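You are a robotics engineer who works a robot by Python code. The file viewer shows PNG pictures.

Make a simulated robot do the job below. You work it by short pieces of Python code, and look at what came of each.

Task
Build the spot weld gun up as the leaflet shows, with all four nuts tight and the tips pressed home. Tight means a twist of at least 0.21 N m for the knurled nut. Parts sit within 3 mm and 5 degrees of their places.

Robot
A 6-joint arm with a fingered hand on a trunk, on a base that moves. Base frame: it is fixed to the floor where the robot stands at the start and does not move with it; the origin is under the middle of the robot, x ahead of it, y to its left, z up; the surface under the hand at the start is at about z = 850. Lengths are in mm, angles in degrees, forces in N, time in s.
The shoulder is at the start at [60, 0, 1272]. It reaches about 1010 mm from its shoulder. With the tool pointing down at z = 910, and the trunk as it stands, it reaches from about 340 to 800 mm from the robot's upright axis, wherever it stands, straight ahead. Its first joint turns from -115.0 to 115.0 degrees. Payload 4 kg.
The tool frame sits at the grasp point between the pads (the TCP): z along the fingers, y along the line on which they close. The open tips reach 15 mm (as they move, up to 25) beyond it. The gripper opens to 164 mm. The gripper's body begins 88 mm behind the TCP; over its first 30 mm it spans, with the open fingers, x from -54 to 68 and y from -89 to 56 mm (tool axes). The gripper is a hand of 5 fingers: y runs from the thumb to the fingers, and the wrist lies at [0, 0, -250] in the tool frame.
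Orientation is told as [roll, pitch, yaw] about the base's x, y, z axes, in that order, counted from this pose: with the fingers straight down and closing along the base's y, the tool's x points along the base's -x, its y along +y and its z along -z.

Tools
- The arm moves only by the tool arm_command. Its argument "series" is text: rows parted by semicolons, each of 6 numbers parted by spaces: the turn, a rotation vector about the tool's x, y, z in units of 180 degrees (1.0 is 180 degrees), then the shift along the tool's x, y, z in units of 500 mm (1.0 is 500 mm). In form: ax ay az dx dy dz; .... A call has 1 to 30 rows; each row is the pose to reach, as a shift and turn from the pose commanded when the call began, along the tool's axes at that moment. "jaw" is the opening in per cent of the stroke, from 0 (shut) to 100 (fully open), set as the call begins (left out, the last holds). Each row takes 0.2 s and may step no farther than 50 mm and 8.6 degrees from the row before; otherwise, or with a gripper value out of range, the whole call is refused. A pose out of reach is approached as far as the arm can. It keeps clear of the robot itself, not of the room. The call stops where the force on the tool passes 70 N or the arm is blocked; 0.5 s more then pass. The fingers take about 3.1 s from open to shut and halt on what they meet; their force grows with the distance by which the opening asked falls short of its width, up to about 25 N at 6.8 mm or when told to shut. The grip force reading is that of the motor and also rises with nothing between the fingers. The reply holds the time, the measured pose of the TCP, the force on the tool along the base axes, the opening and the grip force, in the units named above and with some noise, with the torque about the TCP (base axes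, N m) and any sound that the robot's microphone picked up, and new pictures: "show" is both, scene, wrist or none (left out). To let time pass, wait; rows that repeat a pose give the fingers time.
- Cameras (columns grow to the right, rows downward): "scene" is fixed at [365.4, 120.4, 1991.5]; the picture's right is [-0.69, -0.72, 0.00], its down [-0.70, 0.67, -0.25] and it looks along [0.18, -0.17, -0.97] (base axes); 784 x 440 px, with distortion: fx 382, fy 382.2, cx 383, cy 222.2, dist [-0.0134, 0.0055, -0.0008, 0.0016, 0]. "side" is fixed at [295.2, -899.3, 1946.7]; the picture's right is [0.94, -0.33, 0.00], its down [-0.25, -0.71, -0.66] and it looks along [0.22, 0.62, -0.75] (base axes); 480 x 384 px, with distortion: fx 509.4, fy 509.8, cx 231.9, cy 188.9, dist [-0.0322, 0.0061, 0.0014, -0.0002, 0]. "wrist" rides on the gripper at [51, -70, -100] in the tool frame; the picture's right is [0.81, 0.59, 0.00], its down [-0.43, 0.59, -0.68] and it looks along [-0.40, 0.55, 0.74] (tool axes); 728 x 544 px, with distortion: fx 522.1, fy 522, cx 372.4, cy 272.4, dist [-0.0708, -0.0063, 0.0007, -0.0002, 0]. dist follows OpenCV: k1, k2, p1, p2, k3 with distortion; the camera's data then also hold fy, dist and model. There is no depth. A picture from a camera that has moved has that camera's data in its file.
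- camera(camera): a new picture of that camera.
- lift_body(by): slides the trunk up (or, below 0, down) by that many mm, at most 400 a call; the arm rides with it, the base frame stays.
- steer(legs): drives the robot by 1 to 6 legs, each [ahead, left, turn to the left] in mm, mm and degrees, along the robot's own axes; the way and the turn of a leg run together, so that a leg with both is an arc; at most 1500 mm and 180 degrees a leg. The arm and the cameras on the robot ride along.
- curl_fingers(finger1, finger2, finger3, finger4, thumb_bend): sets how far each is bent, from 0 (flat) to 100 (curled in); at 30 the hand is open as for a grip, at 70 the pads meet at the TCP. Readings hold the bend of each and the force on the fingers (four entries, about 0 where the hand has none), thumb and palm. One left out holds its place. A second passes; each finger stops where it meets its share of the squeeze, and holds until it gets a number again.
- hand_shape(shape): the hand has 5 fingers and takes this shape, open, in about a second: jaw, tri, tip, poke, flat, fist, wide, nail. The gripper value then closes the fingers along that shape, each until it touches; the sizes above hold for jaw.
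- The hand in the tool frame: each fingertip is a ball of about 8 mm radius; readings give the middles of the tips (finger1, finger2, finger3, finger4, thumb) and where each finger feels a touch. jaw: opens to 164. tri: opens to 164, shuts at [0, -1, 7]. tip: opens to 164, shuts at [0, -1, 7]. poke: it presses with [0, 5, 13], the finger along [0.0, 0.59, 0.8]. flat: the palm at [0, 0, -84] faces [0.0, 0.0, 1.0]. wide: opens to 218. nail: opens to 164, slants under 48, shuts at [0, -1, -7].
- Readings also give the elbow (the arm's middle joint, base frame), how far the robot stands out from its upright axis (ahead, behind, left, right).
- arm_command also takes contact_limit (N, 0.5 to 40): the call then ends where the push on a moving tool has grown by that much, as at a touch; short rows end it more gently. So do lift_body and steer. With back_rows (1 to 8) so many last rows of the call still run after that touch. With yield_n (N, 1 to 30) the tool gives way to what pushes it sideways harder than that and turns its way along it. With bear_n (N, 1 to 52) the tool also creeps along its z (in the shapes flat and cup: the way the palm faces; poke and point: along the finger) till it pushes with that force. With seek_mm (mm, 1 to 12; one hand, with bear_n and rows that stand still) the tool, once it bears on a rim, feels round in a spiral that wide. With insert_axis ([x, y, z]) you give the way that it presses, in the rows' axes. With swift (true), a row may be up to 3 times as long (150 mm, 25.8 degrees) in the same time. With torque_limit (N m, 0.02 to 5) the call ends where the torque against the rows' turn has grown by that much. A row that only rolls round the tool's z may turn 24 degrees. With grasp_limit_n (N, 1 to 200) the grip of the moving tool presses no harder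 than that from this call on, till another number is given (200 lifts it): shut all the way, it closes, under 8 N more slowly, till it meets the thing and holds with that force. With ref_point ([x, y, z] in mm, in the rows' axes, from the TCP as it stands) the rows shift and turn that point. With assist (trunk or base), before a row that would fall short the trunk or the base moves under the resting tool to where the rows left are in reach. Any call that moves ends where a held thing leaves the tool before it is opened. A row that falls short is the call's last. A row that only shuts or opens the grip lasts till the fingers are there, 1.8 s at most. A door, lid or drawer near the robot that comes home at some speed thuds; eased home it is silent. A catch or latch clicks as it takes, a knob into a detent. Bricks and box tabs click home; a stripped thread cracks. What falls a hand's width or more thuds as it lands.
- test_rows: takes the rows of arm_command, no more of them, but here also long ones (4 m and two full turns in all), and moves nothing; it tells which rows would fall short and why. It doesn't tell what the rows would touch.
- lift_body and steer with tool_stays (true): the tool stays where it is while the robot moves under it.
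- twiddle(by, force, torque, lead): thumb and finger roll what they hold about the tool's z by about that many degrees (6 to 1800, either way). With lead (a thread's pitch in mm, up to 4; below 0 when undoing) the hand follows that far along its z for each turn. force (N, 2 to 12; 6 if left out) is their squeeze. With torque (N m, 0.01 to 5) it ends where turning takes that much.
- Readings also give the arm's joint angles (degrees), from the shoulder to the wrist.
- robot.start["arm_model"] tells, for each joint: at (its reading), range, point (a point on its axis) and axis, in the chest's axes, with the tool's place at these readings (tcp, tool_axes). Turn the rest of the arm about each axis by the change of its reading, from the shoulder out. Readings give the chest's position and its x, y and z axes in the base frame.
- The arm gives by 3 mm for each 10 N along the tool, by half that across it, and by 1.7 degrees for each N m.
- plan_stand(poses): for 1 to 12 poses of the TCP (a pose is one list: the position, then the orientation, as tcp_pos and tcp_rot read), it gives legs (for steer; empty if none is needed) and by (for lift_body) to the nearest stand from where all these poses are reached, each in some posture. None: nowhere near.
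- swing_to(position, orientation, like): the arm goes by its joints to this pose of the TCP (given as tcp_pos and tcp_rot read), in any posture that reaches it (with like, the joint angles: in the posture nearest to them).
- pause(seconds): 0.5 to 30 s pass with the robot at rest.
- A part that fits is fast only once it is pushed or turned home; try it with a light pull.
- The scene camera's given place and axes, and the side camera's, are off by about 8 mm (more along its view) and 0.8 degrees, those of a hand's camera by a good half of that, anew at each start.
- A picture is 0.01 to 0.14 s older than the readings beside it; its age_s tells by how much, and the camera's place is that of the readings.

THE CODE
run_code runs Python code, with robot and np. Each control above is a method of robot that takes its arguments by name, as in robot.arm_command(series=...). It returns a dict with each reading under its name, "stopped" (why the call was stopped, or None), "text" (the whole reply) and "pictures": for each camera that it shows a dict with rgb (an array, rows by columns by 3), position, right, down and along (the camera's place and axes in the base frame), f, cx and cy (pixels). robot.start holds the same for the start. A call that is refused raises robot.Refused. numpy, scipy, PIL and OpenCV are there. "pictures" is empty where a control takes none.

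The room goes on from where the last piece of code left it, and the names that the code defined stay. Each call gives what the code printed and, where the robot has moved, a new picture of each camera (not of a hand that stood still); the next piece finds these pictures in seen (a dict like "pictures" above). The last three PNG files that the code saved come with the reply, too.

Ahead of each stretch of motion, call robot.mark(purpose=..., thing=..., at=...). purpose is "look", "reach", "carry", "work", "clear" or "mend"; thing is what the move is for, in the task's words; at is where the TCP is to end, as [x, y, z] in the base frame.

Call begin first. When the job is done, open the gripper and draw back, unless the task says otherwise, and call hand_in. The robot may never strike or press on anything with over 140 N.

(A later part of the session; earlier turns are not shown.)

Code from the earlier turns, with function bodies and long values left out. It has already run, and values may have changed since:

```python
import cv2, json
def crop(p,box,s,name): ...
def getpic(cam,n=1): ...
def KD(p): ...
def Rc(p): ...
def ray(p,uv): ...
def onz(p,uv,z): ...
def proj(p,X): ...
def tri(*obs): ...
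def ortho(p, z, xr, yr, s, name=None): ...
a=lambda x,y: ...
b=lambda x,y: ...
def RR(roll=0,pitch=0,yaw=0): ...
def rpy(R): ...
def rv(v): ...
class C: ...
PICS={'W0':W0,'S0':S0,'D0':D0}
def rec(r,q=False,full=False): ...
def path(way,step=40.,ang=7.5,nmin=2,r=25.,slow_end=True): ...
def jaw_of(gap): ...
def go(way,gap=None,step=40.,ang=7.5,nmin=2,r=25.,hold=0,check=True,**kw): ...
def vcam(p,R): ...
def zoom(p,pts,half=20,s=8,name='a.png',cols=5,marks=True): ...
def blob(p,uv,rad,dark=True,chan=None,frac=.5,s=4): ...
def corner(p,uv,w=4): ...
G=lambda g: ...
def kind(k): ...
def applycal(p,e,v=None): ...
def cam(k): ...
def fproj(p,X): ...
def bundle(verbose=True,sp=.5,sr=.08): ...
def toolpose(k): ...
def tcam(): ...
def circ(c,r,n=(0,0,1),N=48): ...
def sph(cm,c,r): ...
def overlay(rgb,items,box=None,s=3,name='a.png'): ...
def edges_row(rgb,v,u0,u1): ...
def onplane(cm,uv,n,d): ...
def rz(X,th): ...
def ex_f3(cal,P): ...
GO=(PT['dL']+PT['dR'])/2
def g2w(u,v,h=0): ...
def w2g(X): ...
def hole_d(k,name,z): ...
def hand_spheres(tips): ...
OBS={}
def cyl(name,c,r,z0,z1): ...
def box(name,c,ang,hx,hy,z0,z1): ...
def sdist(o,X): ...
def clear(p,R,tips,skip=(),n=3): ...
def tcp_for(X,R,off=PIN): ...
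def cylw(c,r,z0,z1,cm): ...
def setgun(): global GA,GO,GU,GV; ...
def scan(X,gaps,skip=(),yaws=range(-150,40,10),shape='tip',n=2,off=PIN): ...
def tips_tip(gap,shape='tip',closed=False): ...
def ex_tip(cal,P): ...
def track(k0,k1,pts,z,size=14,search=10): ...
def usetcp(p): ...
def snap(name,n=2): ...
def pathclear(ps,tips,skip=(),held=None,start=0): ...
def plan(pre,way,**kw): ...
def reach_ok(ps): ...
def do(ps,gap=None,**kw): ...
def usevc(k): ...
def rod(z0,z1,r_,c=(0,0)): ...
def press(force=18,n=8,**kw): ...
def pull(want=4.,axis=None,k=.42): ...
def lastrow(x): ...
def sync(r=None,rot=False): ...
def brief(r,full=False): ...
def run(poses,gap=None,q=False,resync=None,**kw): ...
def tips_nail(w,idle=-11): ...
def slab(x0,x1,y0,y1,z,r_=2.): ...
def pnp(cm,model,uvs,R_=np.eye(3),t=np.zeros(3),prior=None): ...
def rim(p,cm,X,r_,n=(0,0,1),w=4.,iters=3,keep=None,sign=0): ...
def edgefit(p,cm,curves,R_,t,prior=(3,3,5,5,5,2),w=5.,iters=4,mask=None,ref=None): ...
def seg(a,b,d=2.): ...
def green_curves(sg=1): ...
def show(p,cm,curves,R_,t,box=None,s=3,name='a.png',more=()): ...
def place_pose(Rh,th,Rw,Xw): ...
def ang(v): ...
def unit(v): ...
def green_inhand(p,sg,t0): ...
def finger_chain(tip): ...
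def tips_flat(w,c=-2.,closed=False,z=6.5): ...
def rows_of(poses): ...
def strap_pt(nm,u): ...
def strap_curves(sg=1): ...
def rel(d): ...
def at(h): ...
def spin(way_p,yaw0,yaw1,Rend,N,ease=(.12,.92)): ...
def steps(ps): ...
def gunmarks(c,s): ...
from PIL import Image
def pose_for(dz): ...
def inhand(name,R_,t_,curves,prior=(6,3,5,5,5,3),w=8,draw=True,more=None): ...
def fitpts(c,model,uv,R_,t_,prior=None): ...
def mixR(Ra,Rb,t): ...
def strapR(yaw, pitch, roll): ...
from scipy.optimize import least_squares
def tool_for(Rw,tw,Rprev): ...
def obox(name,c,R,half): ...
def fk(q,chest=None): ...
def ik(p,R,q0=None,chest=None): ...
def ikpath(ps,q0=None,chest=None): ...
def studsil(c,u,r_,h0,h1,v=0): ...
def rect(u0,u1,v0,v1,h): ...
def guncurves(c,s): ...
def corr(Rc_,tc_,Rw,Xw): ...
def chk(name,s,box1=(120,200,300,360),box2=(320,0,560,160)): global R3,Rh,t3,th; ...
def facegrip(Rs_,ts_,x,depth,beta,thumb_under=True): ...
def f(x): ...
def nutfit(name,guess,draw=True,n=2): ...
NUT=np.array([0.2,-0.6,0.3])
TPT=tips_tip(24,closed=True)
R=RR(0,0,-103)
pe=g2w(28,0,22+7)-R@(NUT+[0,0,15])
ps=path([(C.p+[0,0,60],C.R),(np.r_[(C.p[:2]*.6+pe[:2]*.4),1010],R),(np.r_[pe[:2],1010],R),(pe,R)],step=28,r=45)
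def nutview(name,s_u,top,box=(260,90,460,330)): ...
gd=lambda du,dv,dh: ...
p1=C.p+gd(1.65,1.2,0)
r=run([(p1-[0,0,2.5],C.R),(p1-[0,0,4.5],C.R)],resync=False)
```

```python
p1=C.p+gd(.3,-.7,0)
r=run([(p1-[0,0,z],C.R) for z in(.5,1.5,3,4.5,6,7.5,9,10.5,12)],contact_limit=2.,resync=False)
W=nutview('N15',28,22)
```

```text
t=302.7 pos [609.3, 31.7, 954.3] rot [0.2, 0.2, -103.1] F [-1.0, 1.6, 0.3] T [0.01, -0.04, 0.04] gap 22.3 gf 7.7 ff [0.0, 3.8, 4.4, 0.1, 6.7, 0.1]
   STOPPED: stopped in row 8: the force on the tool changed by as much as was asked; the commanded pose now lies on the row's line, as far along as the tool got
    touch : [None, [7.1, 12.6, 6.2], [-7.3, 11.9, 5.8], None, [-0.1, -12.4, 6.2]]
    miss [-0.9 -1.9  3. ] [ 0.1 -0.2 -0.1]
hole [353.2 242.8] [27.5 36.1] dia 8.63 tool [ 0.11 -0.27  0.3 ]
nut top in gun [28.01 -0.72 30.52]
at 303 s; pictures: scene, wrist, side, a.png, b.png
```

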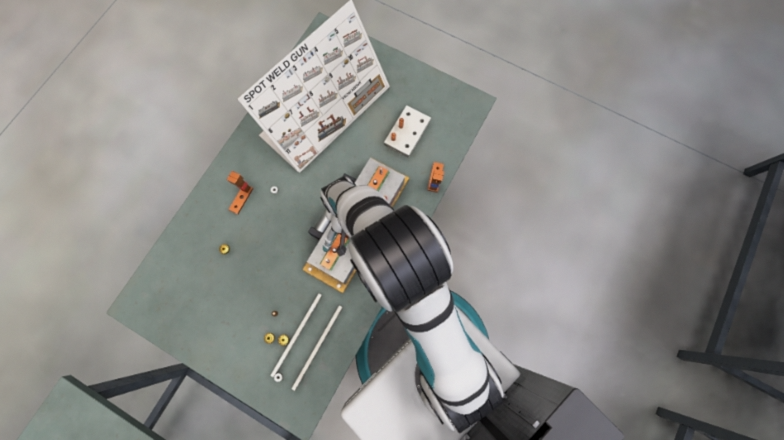

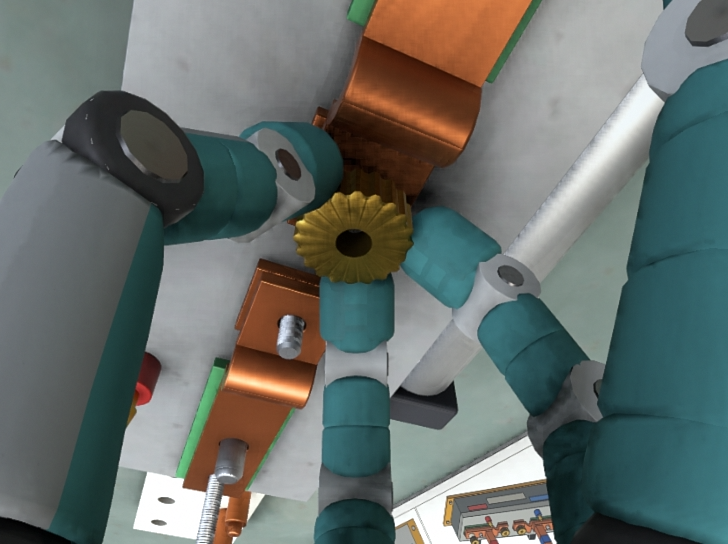

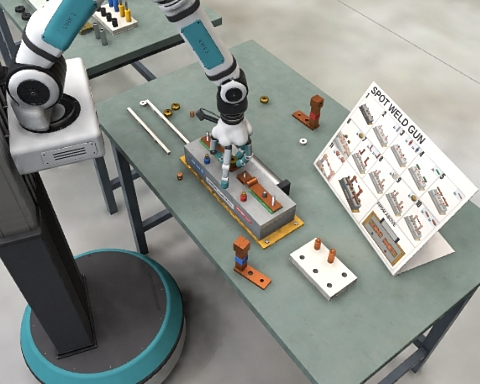

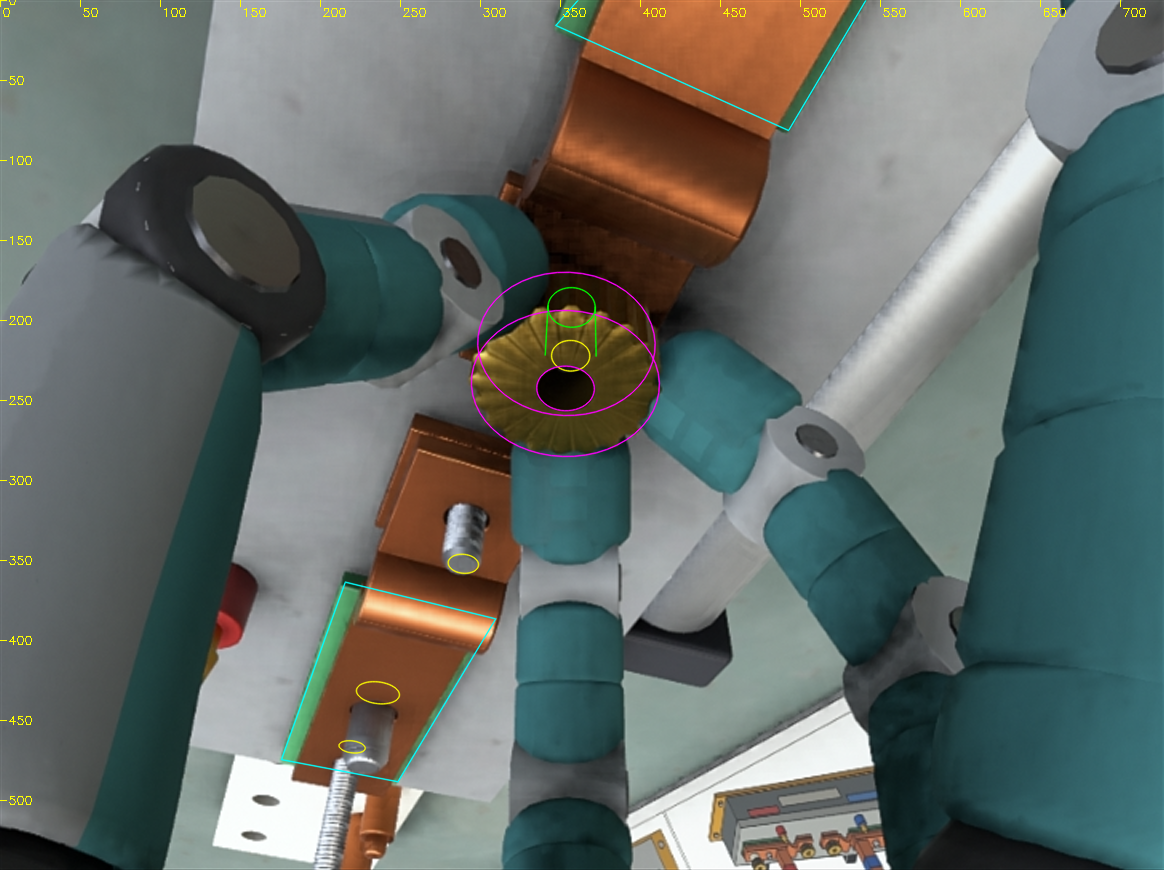

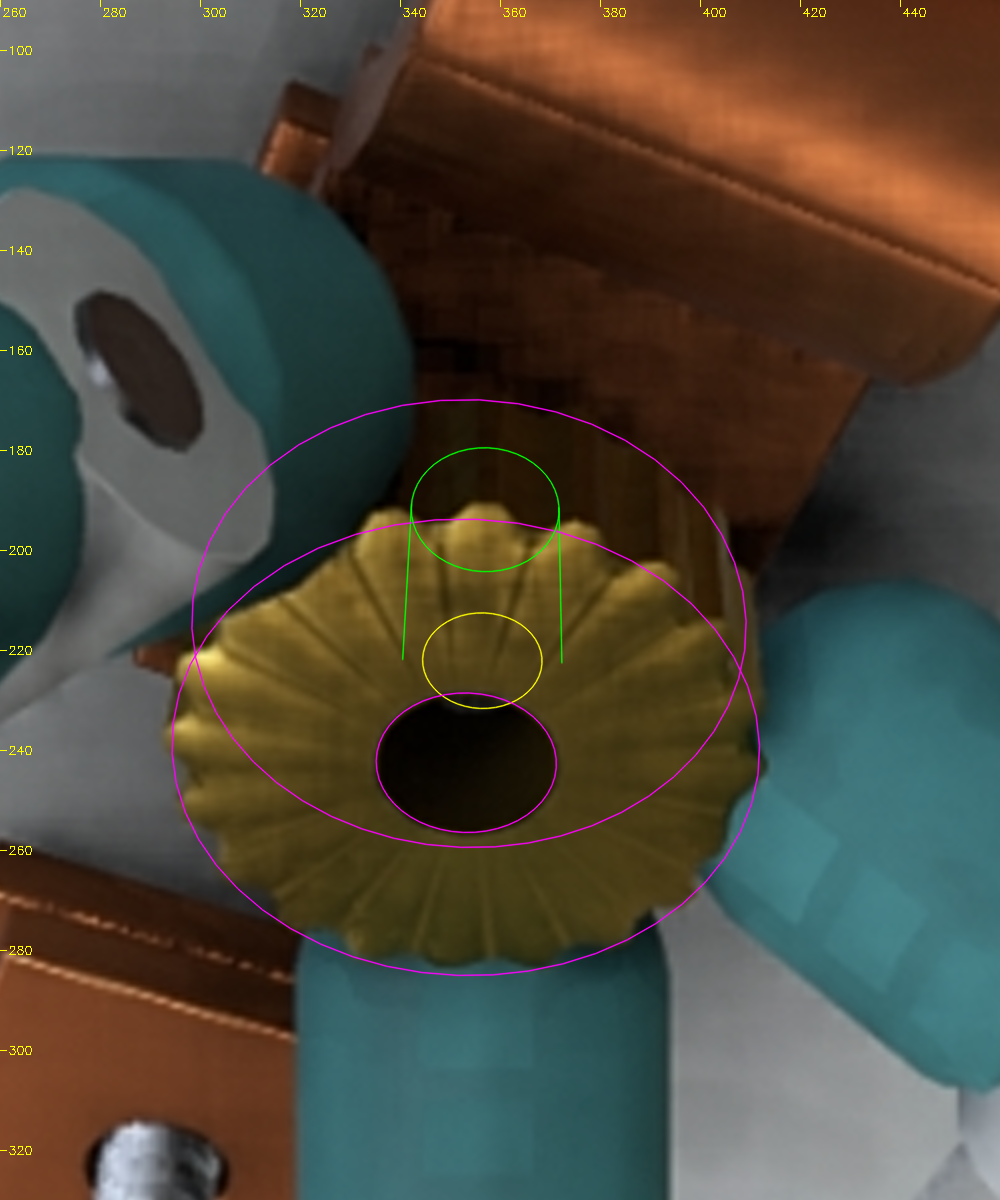

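```python
robot.mark(purpose='work',thing='knurled nut (left centre stud)',at=[float(x) for x in g2w(28,0,25)])
r=rec(robot.twiddle(by=180,lead=1.25,force=6,torque=0.25)); print(r['text'])
sync(); p=snap('N16',2); c=cam('N16')
def nuth(name,su,guess_h,draw=True):
    """height of a nut's top on the stud's axis, from its hole in the wrist picture"""
    p=PICS[name]; c=cam(name); u0=fproj(c,g2w(su,0,guess_h))[0]; g=cv2.GaussianBlur(p['rgb'].astype('f4').mean(2),(0,0),5)
    sub=g[int(u0[1])-16:int(u0[1])+16,int(u0[0])-14:int(u0[0])+14]; j,i=np.unravel_index(sub.argmin(),sub.shape); u0=np.array([int(u0[0])-14+i,int(u0[1])-16+j],float)
    uv,ax=blob(p,u0,27); hs=np.arange(10,70,.05); e=np.linalg.norm(fproj(c,np.array([g2w(su,0,h) for h in hs]))-uv,axis=1); h=hs[e.argmin()]
    print('hole',uv.round(1),np.round(ax,1),'h',h.round(2),'side px',e.min().round(1)); return h
h=nuth('N16',28,30); overlay(p['rgb'],[(c,circ(g2w(28,0,h),4.3),(255,0,255))],(240,100,480,340),4,'a.png')
```

```text
t=346.4 pos [610.6, 30.5, 962.2] rot [-0.4, 0.5, -100.0] F [-0.8, 0.4, 0.0] T [0.0, -0.02, 0.0] gap 114.5 gf 0.0 ff [0.0, 0.0, 0.0, 0.0, 0.2, 0.0]
    mean force : [-0.04, 0.01, -0.1]
    fingers rolled : 180.0
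    strokes : 4
t: 346.4
tcp_pos: [610.6, 30.5, 962.2]
tcp_rot: [-0.4, 0.5, -100.0]
ft_force: [-0.8, 0.4, 0.0]
mean force: [-0.04, 0.01, -0.1]
torque: [0.0, -0.02, 0.0]
finger_gap: 114.5
gripper_force: 0.0
shape: tip
bend: [0.0, 42.0, 42.0, 0.0, 43.0]
finger forces: [0.0, 0.0, 0.0, 0.0, 0.2, 0.0]
fingertips: [[111.4, -37.2, -11.1], [39.1, 52.9, 7.6], [-38.7, 52.8, 7.1], [-113.1, -35.7, -10.5], [0.1, -65.7, 6.7]]
joint angles: [12.0, 31.6, 0.0, 120.8, 1.1, 28.0, -2.9]
elbow: [394.4, 74.7, 1549.7]
trunk travel left (down, up): [-800.0, 190.0]
robot x, y, heading: [121.2, 118.0, -0.1]
stands out: [575.0, 347.0, 308.0, 308.0]
chest position: [122.3, 119.9, 1271.9]
chest axes: [[1.0, -0.0001, -0.0014], [0.0001, 1.0, -0.0005], [0.0014, 0.0005, 1.0]]
fingers rolled: 180.0
strokes: 4
hole [354.7 219.8] [26.  35.8] h 31.1 side px 1.1
at 346 s; pictures: scene, wrist, side, a.png
```

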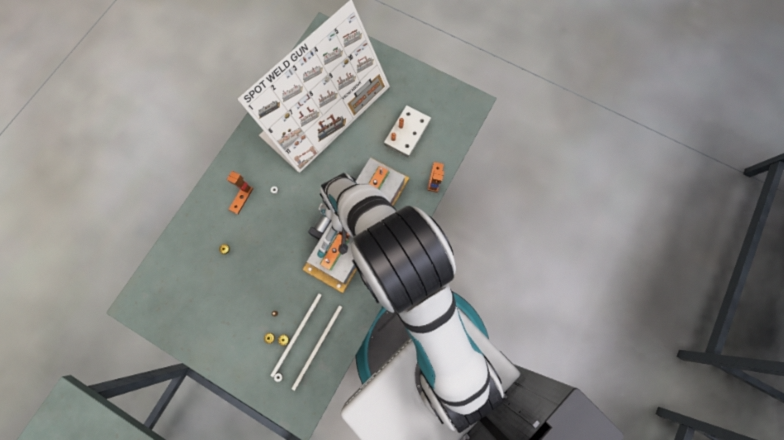

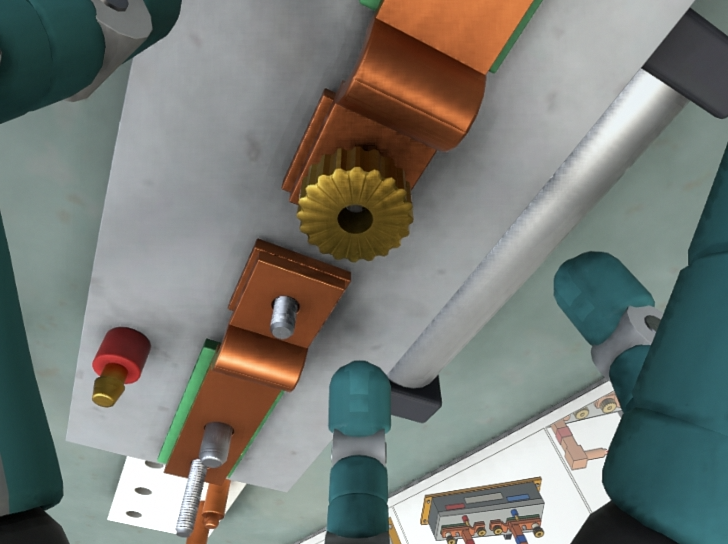

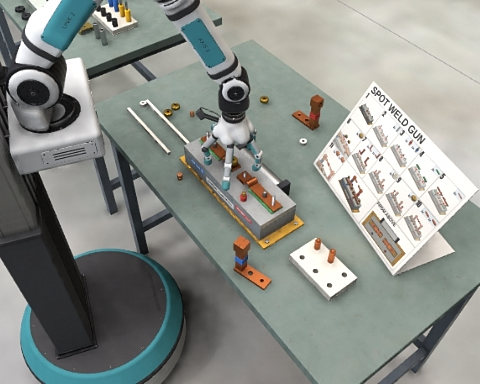

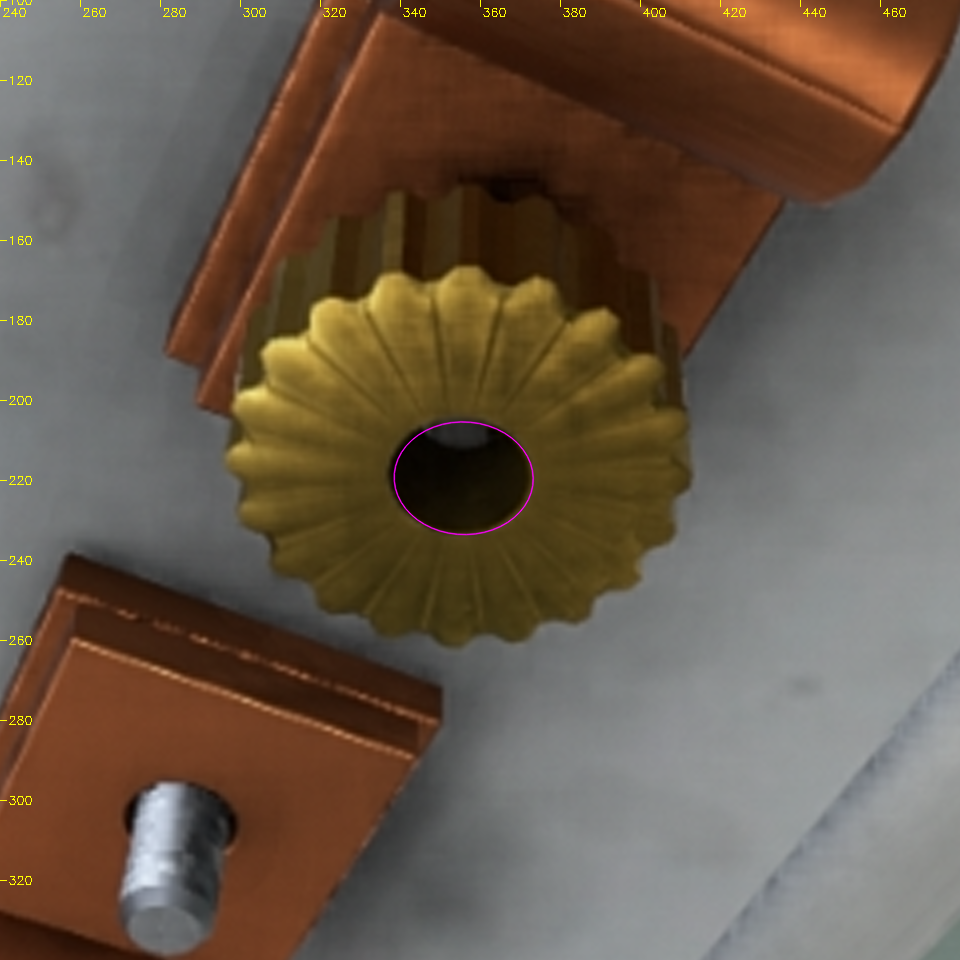

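```python
def enh(name,uv,half=24,s=14,gain=60):
    g=PICS[name]['rgb'].astype(float); g=(np.clip((g/gain)**.6,0,1)*255).astype('u1')
    return overlay(g,[],(uv[0]-half,uv[1]-half,uv[0]+half,uv[1]+half),s,None)
snap('N16',4)
Image.fromarray(np.hstack([enh('N15',(353,243)),enh('N16',(355,220))])).save('a.png')
pS=getpic('side',4); crop(pS,(170,110,310,240),7,'b.png')
c=cam('N16'); overlay(PICS['N16']['rgb'],gunmarks(c,1)+gunmarks(c,-1)+[(c,np.array([g2w(56+12*np.cos(t),v,7+12*np.sin(t)) for t in np.linspace(0,np.pi,20)]),(0,255,0)) for v in(-15,15)]+[(c,np.array([g2w(-56+12*np.cos(t),v,7+12*np.sin(t)) for t in np.linspace(0,np.pi,20)]),(0,255,0)) for v in(-15,15)],(150,0,550,420),3,'c.png')
```

```text
at 346 s; pictures: a.png, b.png, c.png
```

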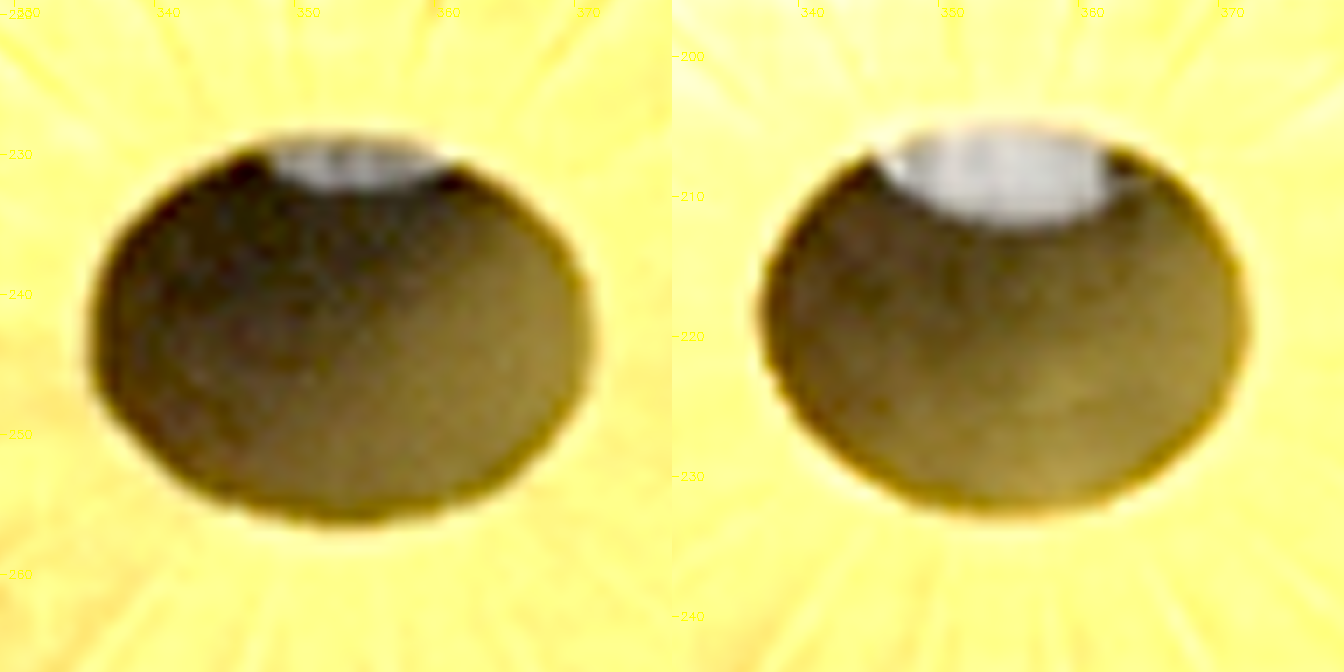

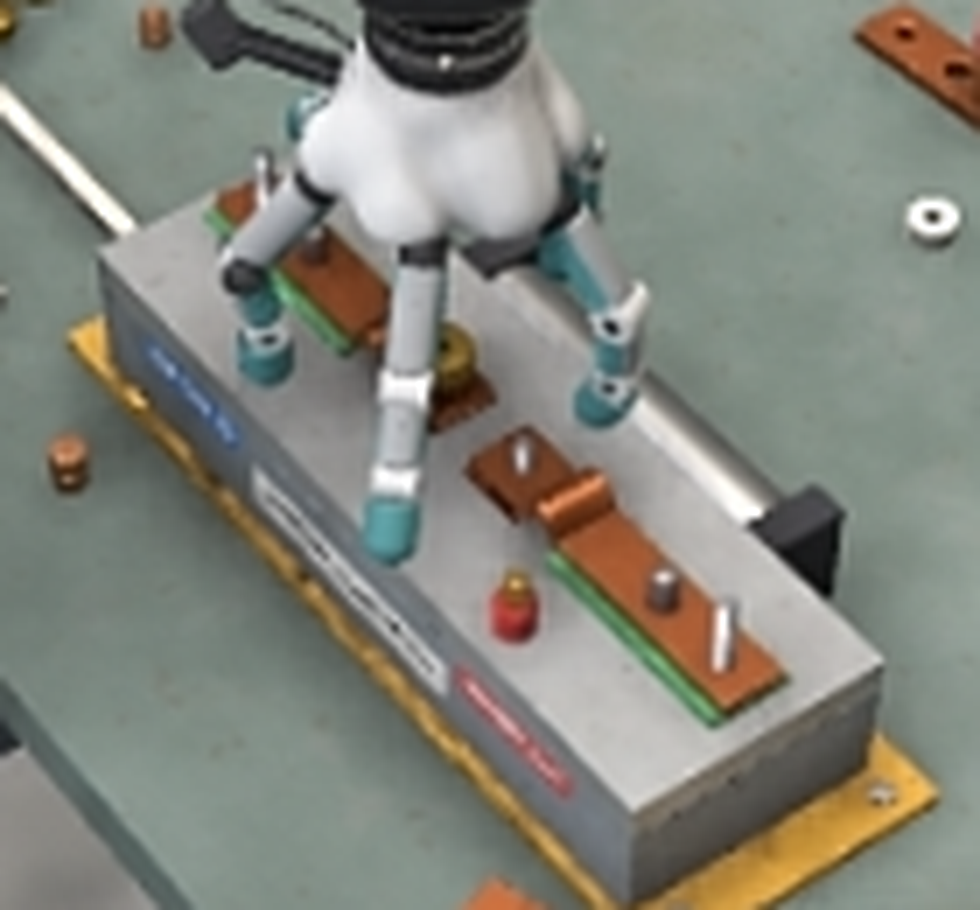

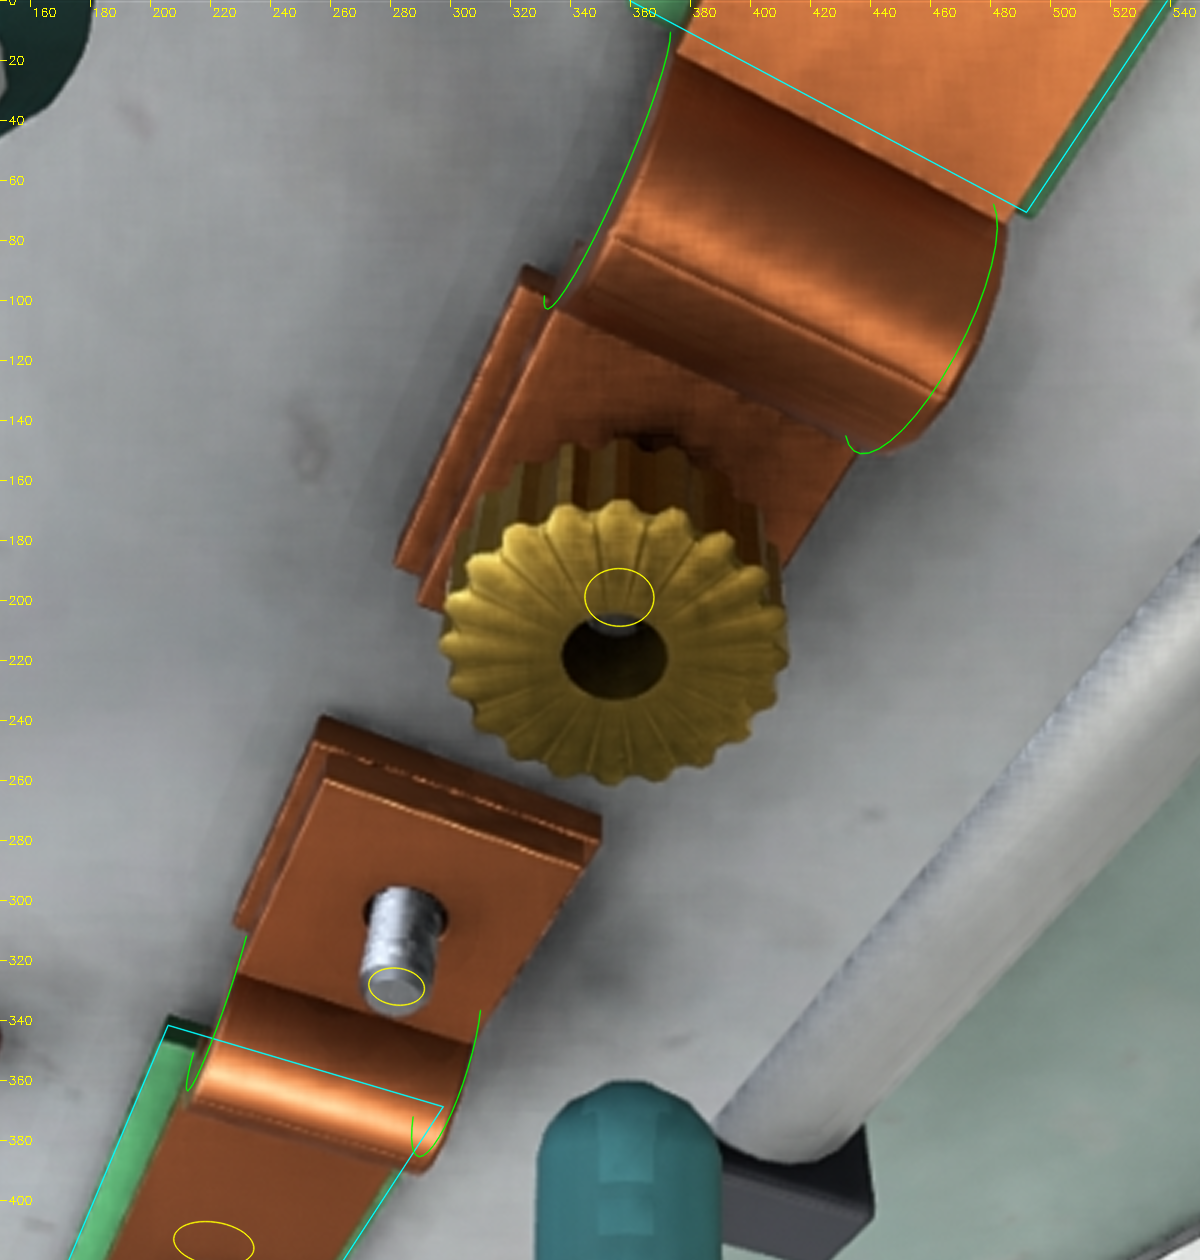

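```python
sync(rot=False); print(C.p,rpy(C.R)); sync(rot=True)
R=RR(0,0,-100); TH0=np.array([0,-25.5,15.5])
SL=g2w(28,0,0)
def stirpose(S,ang,rho,h,R,off): 
    return np.r_[S[:2]+rho*np.array([np.cos(np.radians(ang)),np.sin(np.radians(ang))]),S[2]+h]-R@off
pe=stirpose(SL,170,11,29.6+2.5,R,TH0)
ps=[(C.p+(pe+[0,0,4]-C.p)*f,mixR(C.R,R,f)) for f in(.12,.35,.6,.82,.95,1)]+[(pe+[0,0,3],R),(pe+[0,0,1.5],R),(pe,R)]
for a in range(0,360,60): print(a,clear(stirpose(SL,a,11,23.5,R,TH0),R,tips_tip(35),skip=('cstudL',),n=2))
robot.mark(purpose='work',thing='knurled nut (left centre stud)',at=[float(x) for x in pe])
r=run(ps,gap=35,grasp_limit_n=20,resync=False); print(r['fingertips'])
p=snap('N17',2); c=cam('N17'); h=nuth('N17',28,30)
overlay(p['rgb'],gunmarks(c,-1)+[(c,circ(g2w(28,0,30),4.3),(255,0,255)),(c,circ(g2w(28,0,29.5),14),(255,0,255))],(200,60,480,360),3.5,'a.png')
```

```text
[610.6  30.5 962.2] [   0.    0. -103.]
0 [(14.6, 'fitR2', 'f4.2'), (14.9, 'humpL', 'f5.2')]
60 [(7.4, 'humpL', 'f5.2'), (15.4, 'strapL', 'f5.2')]
120 [(5.9, 'humpL', 'f5.2'), (15.4, 'strapL', 'f5.2')]
180 [(9.9, 'humpL', 'f5.2'), (15.4, 'strapL', 'f5.2')]
240 [(15.4, 'strapL', 'f5.2'), (17.9, 'strapR', 'f3.2')]
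300 [(14.0, 'fitR2', 'f4.2'), (15.4, 'strapL', 'f5.2')]
t=348.6 pos [624.7, 28.7, 969.2] rot [-0.3, -0.3, -100.0] F [-0.8, 0.4, 0.4] T [0.0, 0.01, 0.01] gap 35.3 gf 0.1 ff [0.0, 0.0, 0.1, 0.0, 0.0, 0.0]
    miss [ 0.7 -0.9 -1.9] [-0.2  0.3 -0. ]
[[109.7, -34.7, -7.4], [11.9, 16.5, 3.3], [-12.0, 16.3, 4.5], [-109.0, -35.5, -7.9], [-0.7, -20.3, 4.1]]
hole [340.8 152.2] [23.4 40.8] h 23.0 side px 19.2
at 349 s; pictures: scene, wrist, side, a.png
```

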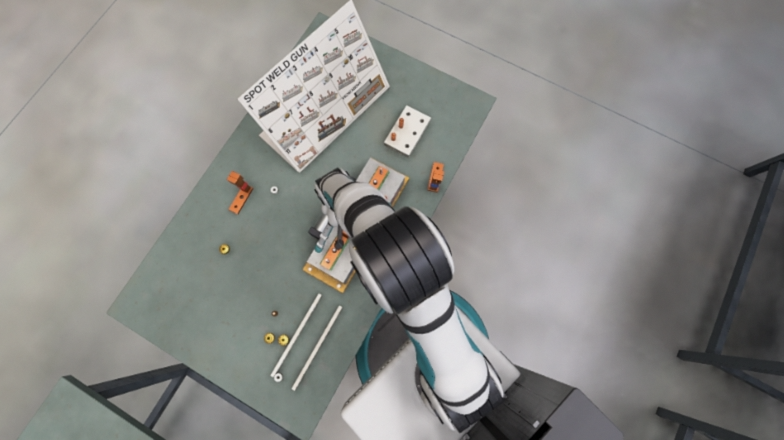

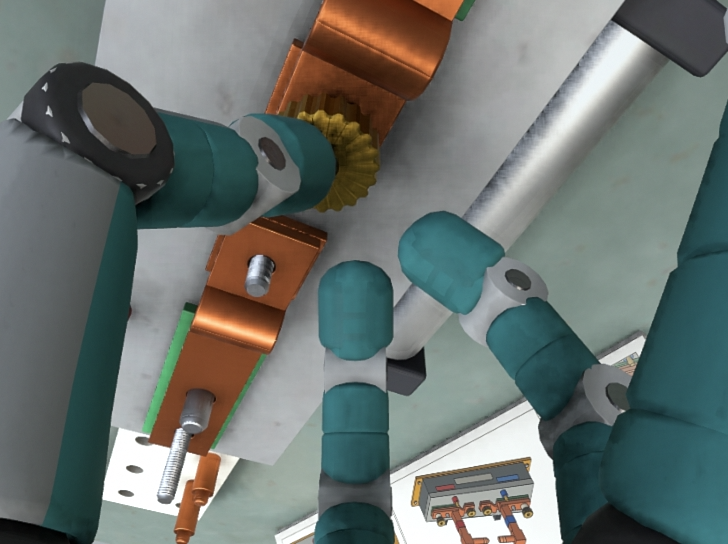

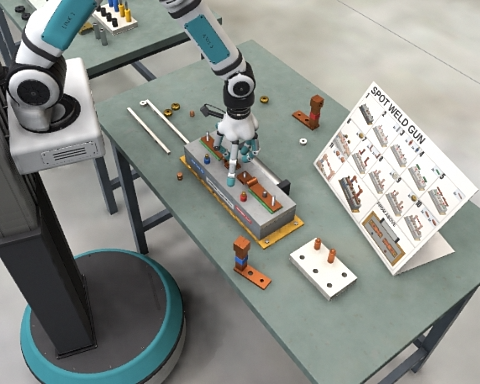

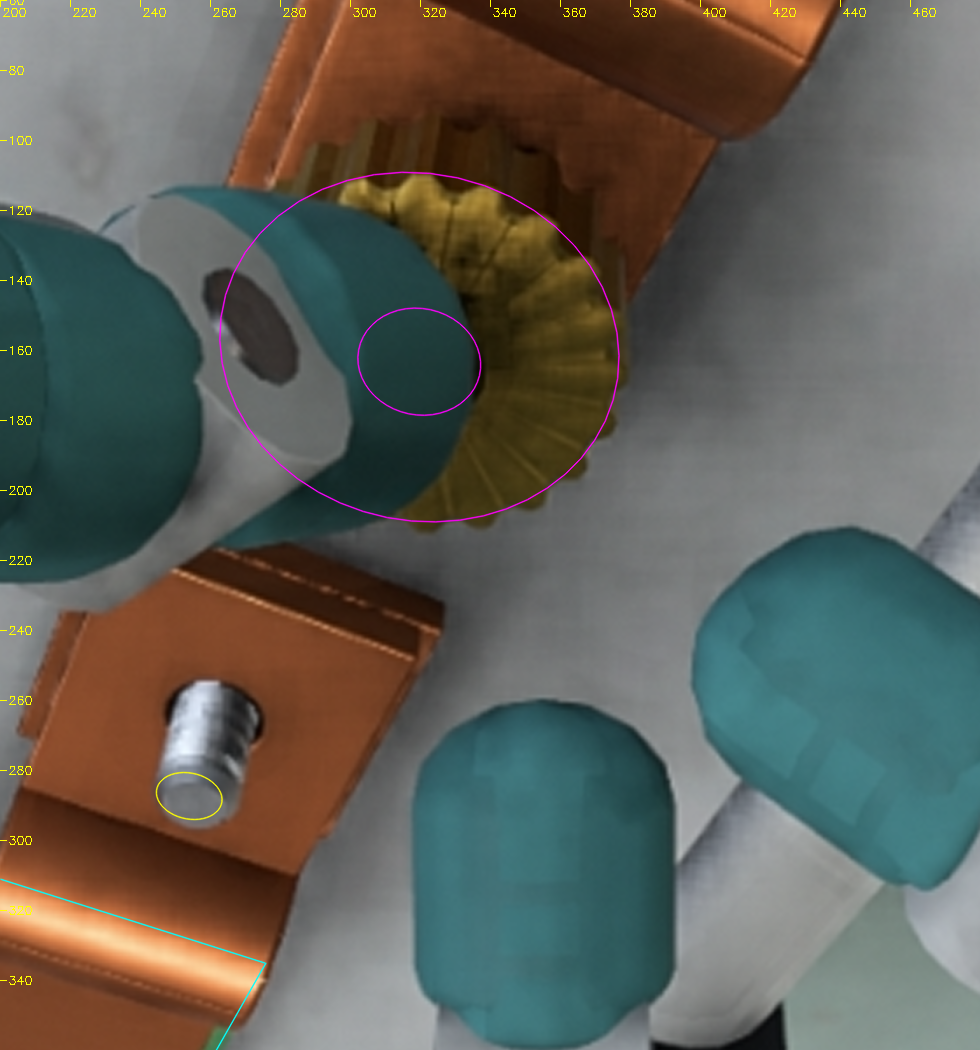

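```python
r=rec(robot.pause(seconds=.5)); print(r['fingertips'],r['bend'])
p=snap('N18',2); c=cam('N18')
Rt=RR(*r['tcp_rot']); T=np.array(r['tcp_pos'])+Rt@np.array(r['fingertips'][4]); print('thumb in gun',w2g(T).round(1))
overlay(p['rgb'],gunmarks(c,-1)+[(c,circ(g2w(28,0,30),4.3),(255,0,255)),(c,circ(g2w(28,0,29.5),14),(255,0,255)),(c,[T],(255,0,0))],(200,60,480,360),3.5,'a.png')
```

```text
t=349.1 pos [624.7, 28.7, 969.3] rot [-0.3, -0.3, -100.0] F [-0.3, 0.8, 0.4] T [0.01, 0.02, -0.01] gap 35.8 gf 0.0 ff [0.1, 0.0, 0.0, 0.1, 0.1, 0.0]
    mean force : [-0.11, 0.35, 0.11]
[[112.9, -36.9, -11.4], [15.6, 21.2, 7.3], [-15.0, 19.5, 6.6], [-113.6, -36.8, -10.6], [-0.9, -25.6, 5.5]] [0.0, 61.0, 62.0, 0.0, 61.0]
thumb in gun [31.2 -9.9 40.5]
at 349 s; pictures: scene, wrist, side, a.png
```

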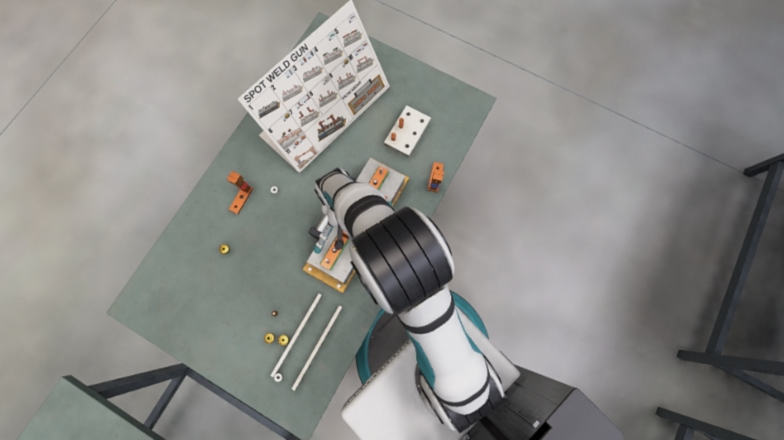

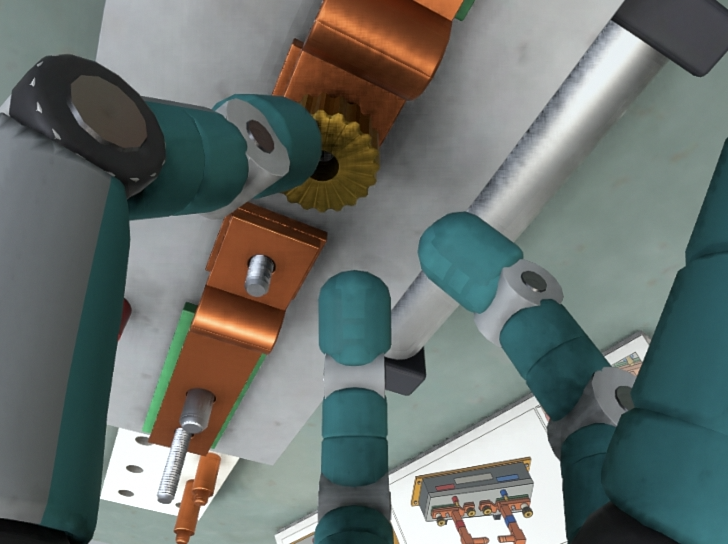

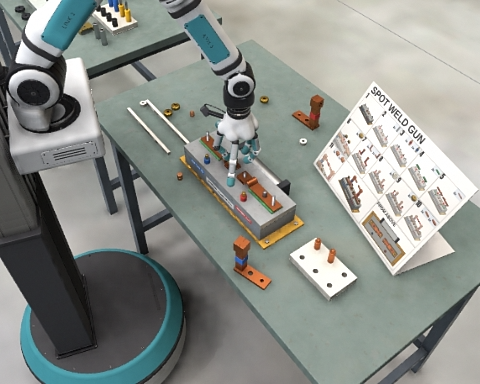

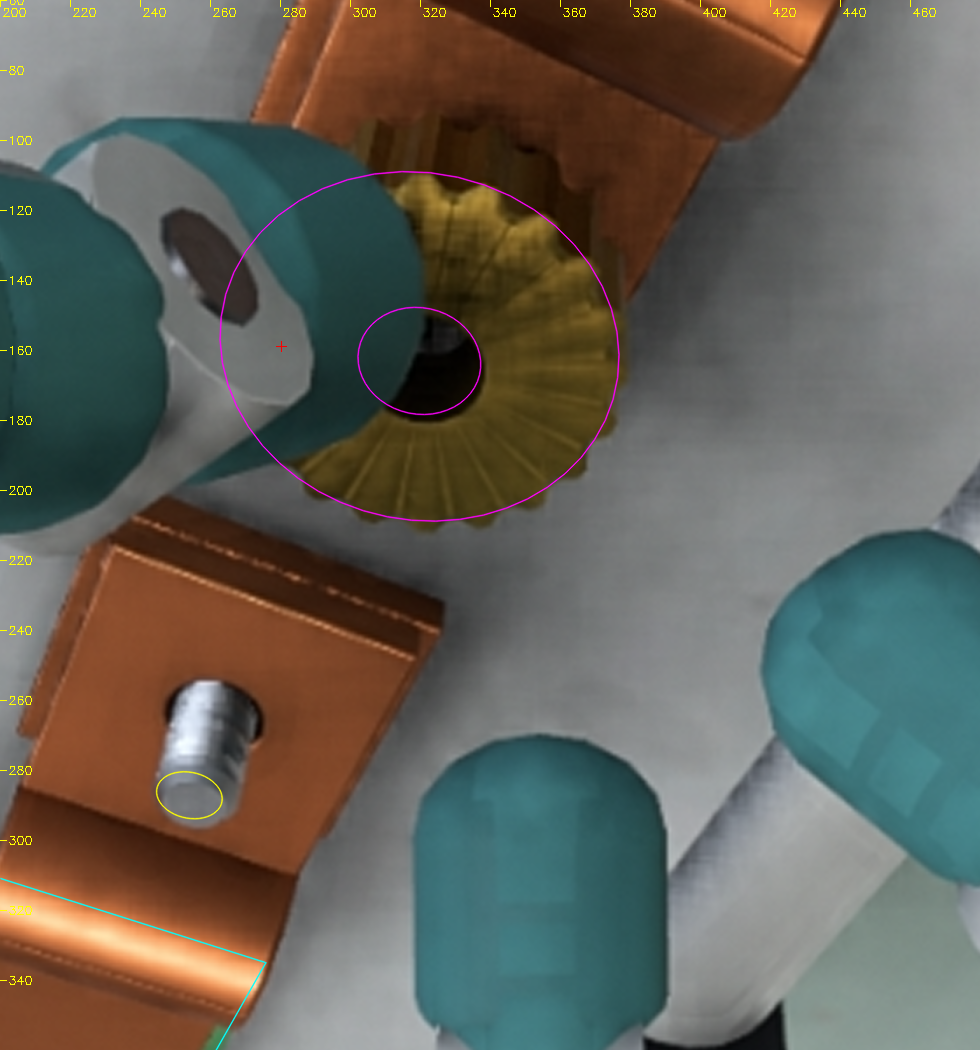

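```python
def stir(ang0,turns,rho=11,n=28,pre=2,force=4,**kw):
    e=lambda a:np.array([np.cos(np.radians(a)),np.sin(np.radians(a)),0])
    cen=C.p-rho*e(ang0); ps=[(C.p.copy(),C.R)]*pre+[(cen+rho*e(ang0-360*turns*(i+1)/n),C.R) for i in range(n)]
    return run(ps,bear_n=force,**kw)
C.p=C.p+[0,0,0]
r=stir(170,3); print(r['fingertips'],r.get('touch'))
p=snap('N19',3); c=cam('N19')
Image.fromarray(np.hstack([enh('N18',(321,165)),enh('N19',(321,168))])).save('b.png')
overlay(p['rgb'],gunmarks(c,-1)+[(c,circ(g2w(28,0,30),4.3),(255,0,255)),(c,circ(g2w(28,0,29.5),14),(255,0,255))],(200,60,480,360),3.5,'a.png')
```

```text
t=355.6 pos [625.5, 28.0, 967.9] rot [-0.2, -0.4, -99.9] F [4.2, -4.1, 9.9] T [-0.03, 0.16, 0.08] gap 35.2 gf 0.0 ff [0.0, 0.1, 0.1, 0.1, 10.1, 0.0]
    touch : [None, None, None, None, [1.2, -24.0, 14.0]]
    miss [ 1.5 -1.6 -3.2] [-0.4  0.3  0.1]
[[112.9, -36.9, -11.4], [15.6, 21.2, 7.3], [-15.3, 21.0, 7.5], [-113.6, -36.8, -10.6], [0.6, -22.8, 5.1]] [None, None, None, None, [1.2, -24.0, 14.0]]
at 356 s; pictures: scene, wrist, side, b.png, a.png
```

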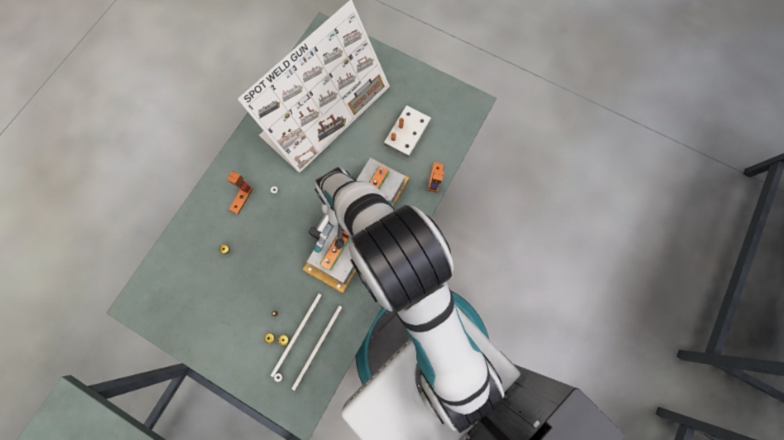

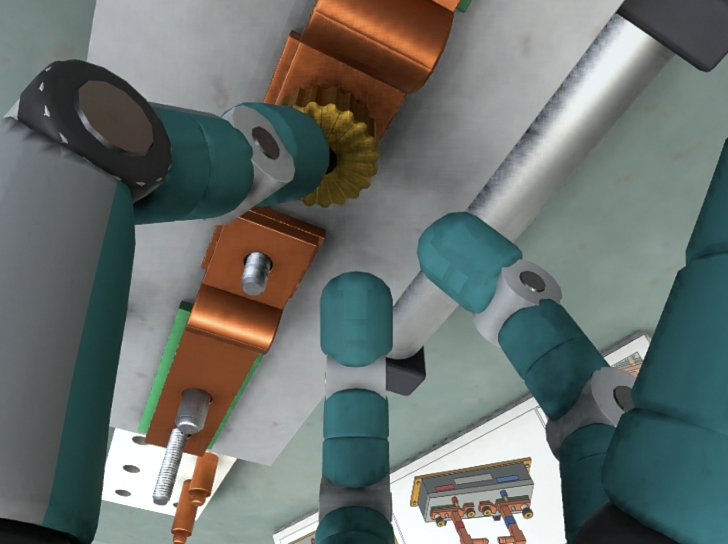

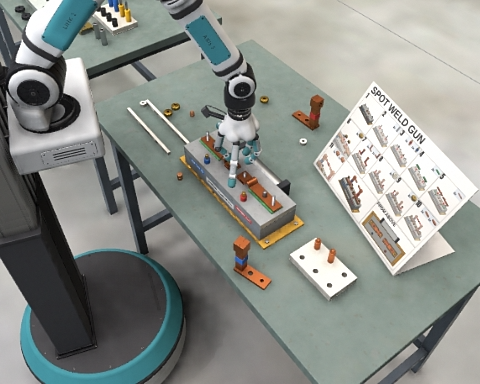

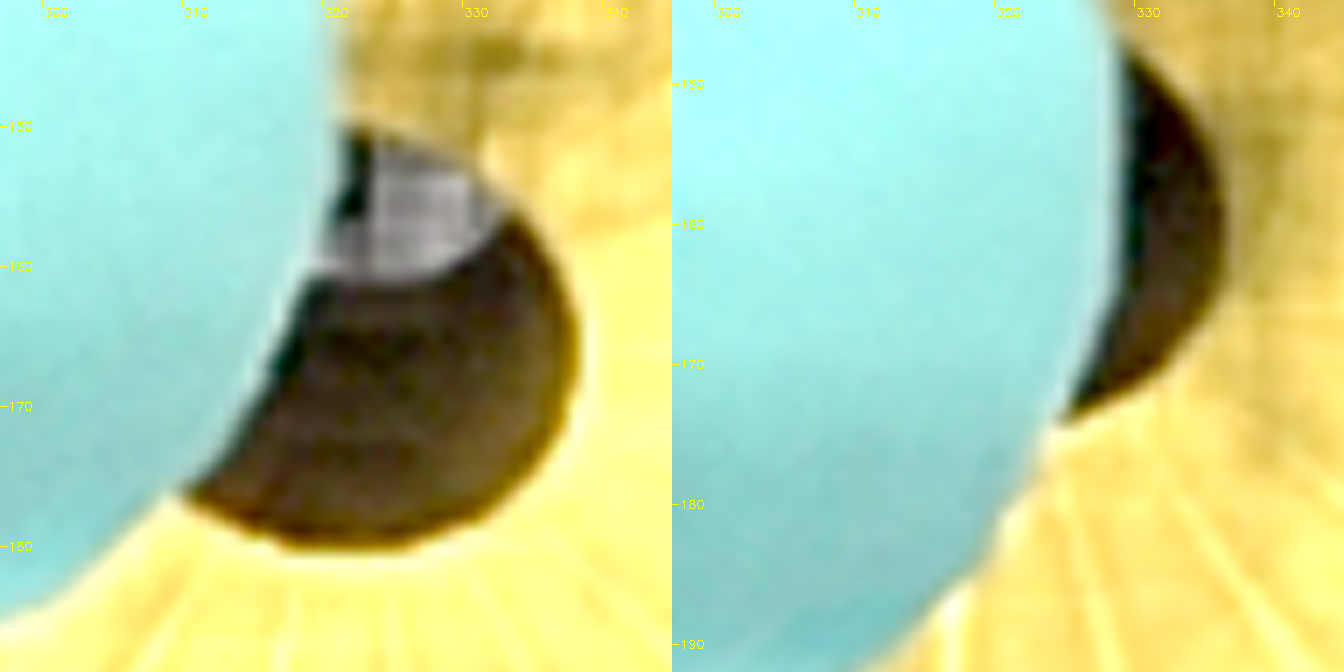

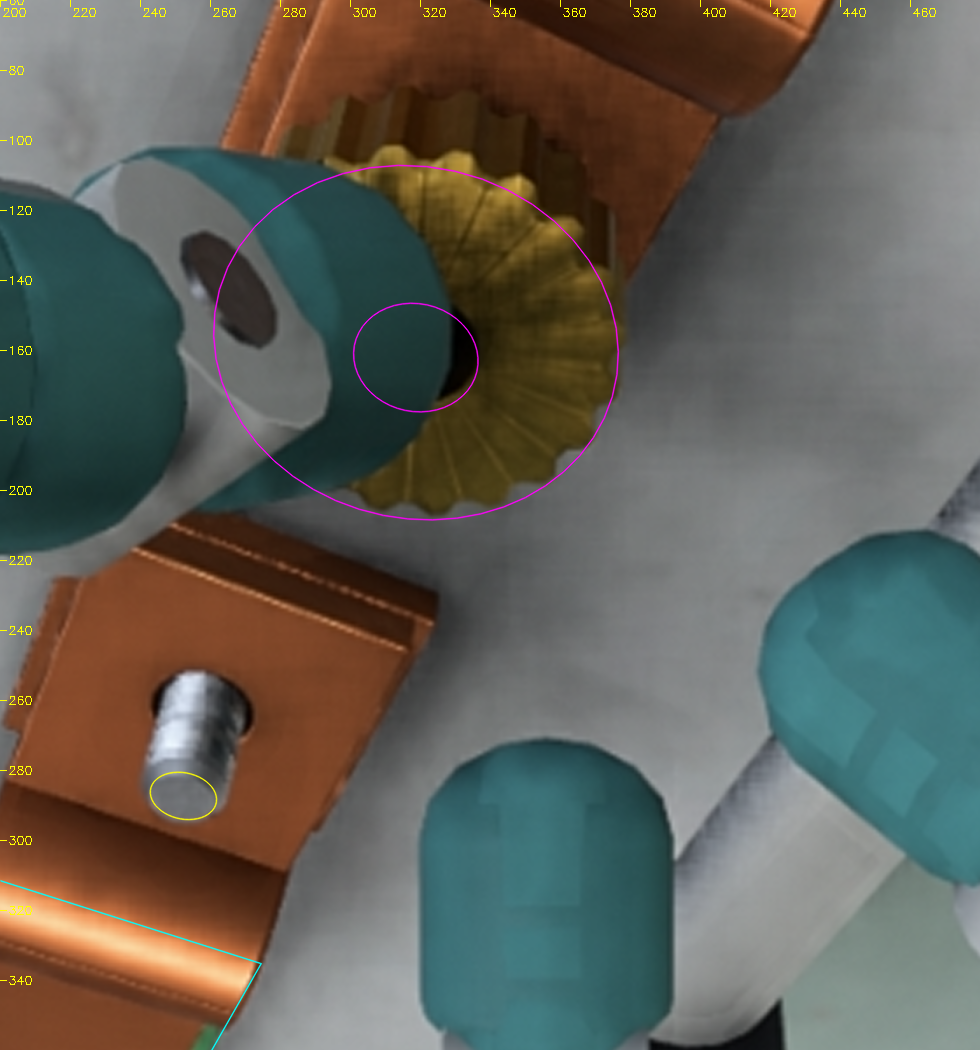

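```python
def align(name,verbose=True):
    """camera corrected so that the gun's edges (studs, straps) fit"""
    p=PICS[name]; c=cam(name)
    cur=[]
    def L(a,b,n=24): return np.linspace(g2w(*a),g2w(*b),n)
    for s in(1,-1):
        cur+=[L((s*13,-15,9),(s*13,15,9)),L((s*13,-15,9),(s*44,-15,9)),L((s*13,15,9),(s*44,15,9)),L((s*68,-15,8),(s*168,-15,8)),L((s*68,15,8),(s*168,15,8))]
    return p,c,cur
p,c,cur=align('N18'); overlay(p['rgb'],[(c,q,(0,255,0)) for q in cur],(150,0,480,420),3,'a.png')
def relcam(n0,n1,excl):
    a=cv2.cvtColor(PICS[n0]['rgb'],cv2.COLOR_RGB2GRAY); b=cv2.cvtColor(PICS[n1]['rgb'],cv2.COLOR_RGB2GRAY)
    pts=np.array(excl,'f4')[:,None,:2].copy(); q,st,er=cv2.calcOpticalFlowPyrLK(a,b,pts,None,winSize=(21,21),maxLevel=2)
    c0,c1=cam(n0),cam(n1); X=np.array([onz(c0,np.array(e[:2],float),GO[2]+e[2]) for e in excl]); q=q[:,0]
    f=lambda x:np.r_[(fproj(c1,(X-SL)@rv(x[:3]).T+SL+x[3:])-q).ravel(),x[:3]/.5,x[3:]/3]
    s=least_squares(f,np.zeros(6),loss='soft_l1',f_scale=.3); print('relcam',s.x.round(2),np.abs(s.fun[:-6]).max().round(2)); return s.x
feat=[(256,283,22),(259,262,10),(326,238,5),(318,250,9),(410,95,9),(296,42,5),(196,420,25),(165,497,43),(150,442,8),(423,385,-8),(636,8,-8),(272,345,15),(188,305,4)]
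x=relcam('N18','N19',feat)
Image.fromarray(np.hstack([overlay(PICS[k]['rgb'],[],(270,80,390,220),6,None) for k in('N18','N19')])).save('b.png')
```

```text
relcam [-0.07 -0.   -0.06 -1.14  0.93  0.66] 1.43
at 356 s; pictures: a.png, b.png
```

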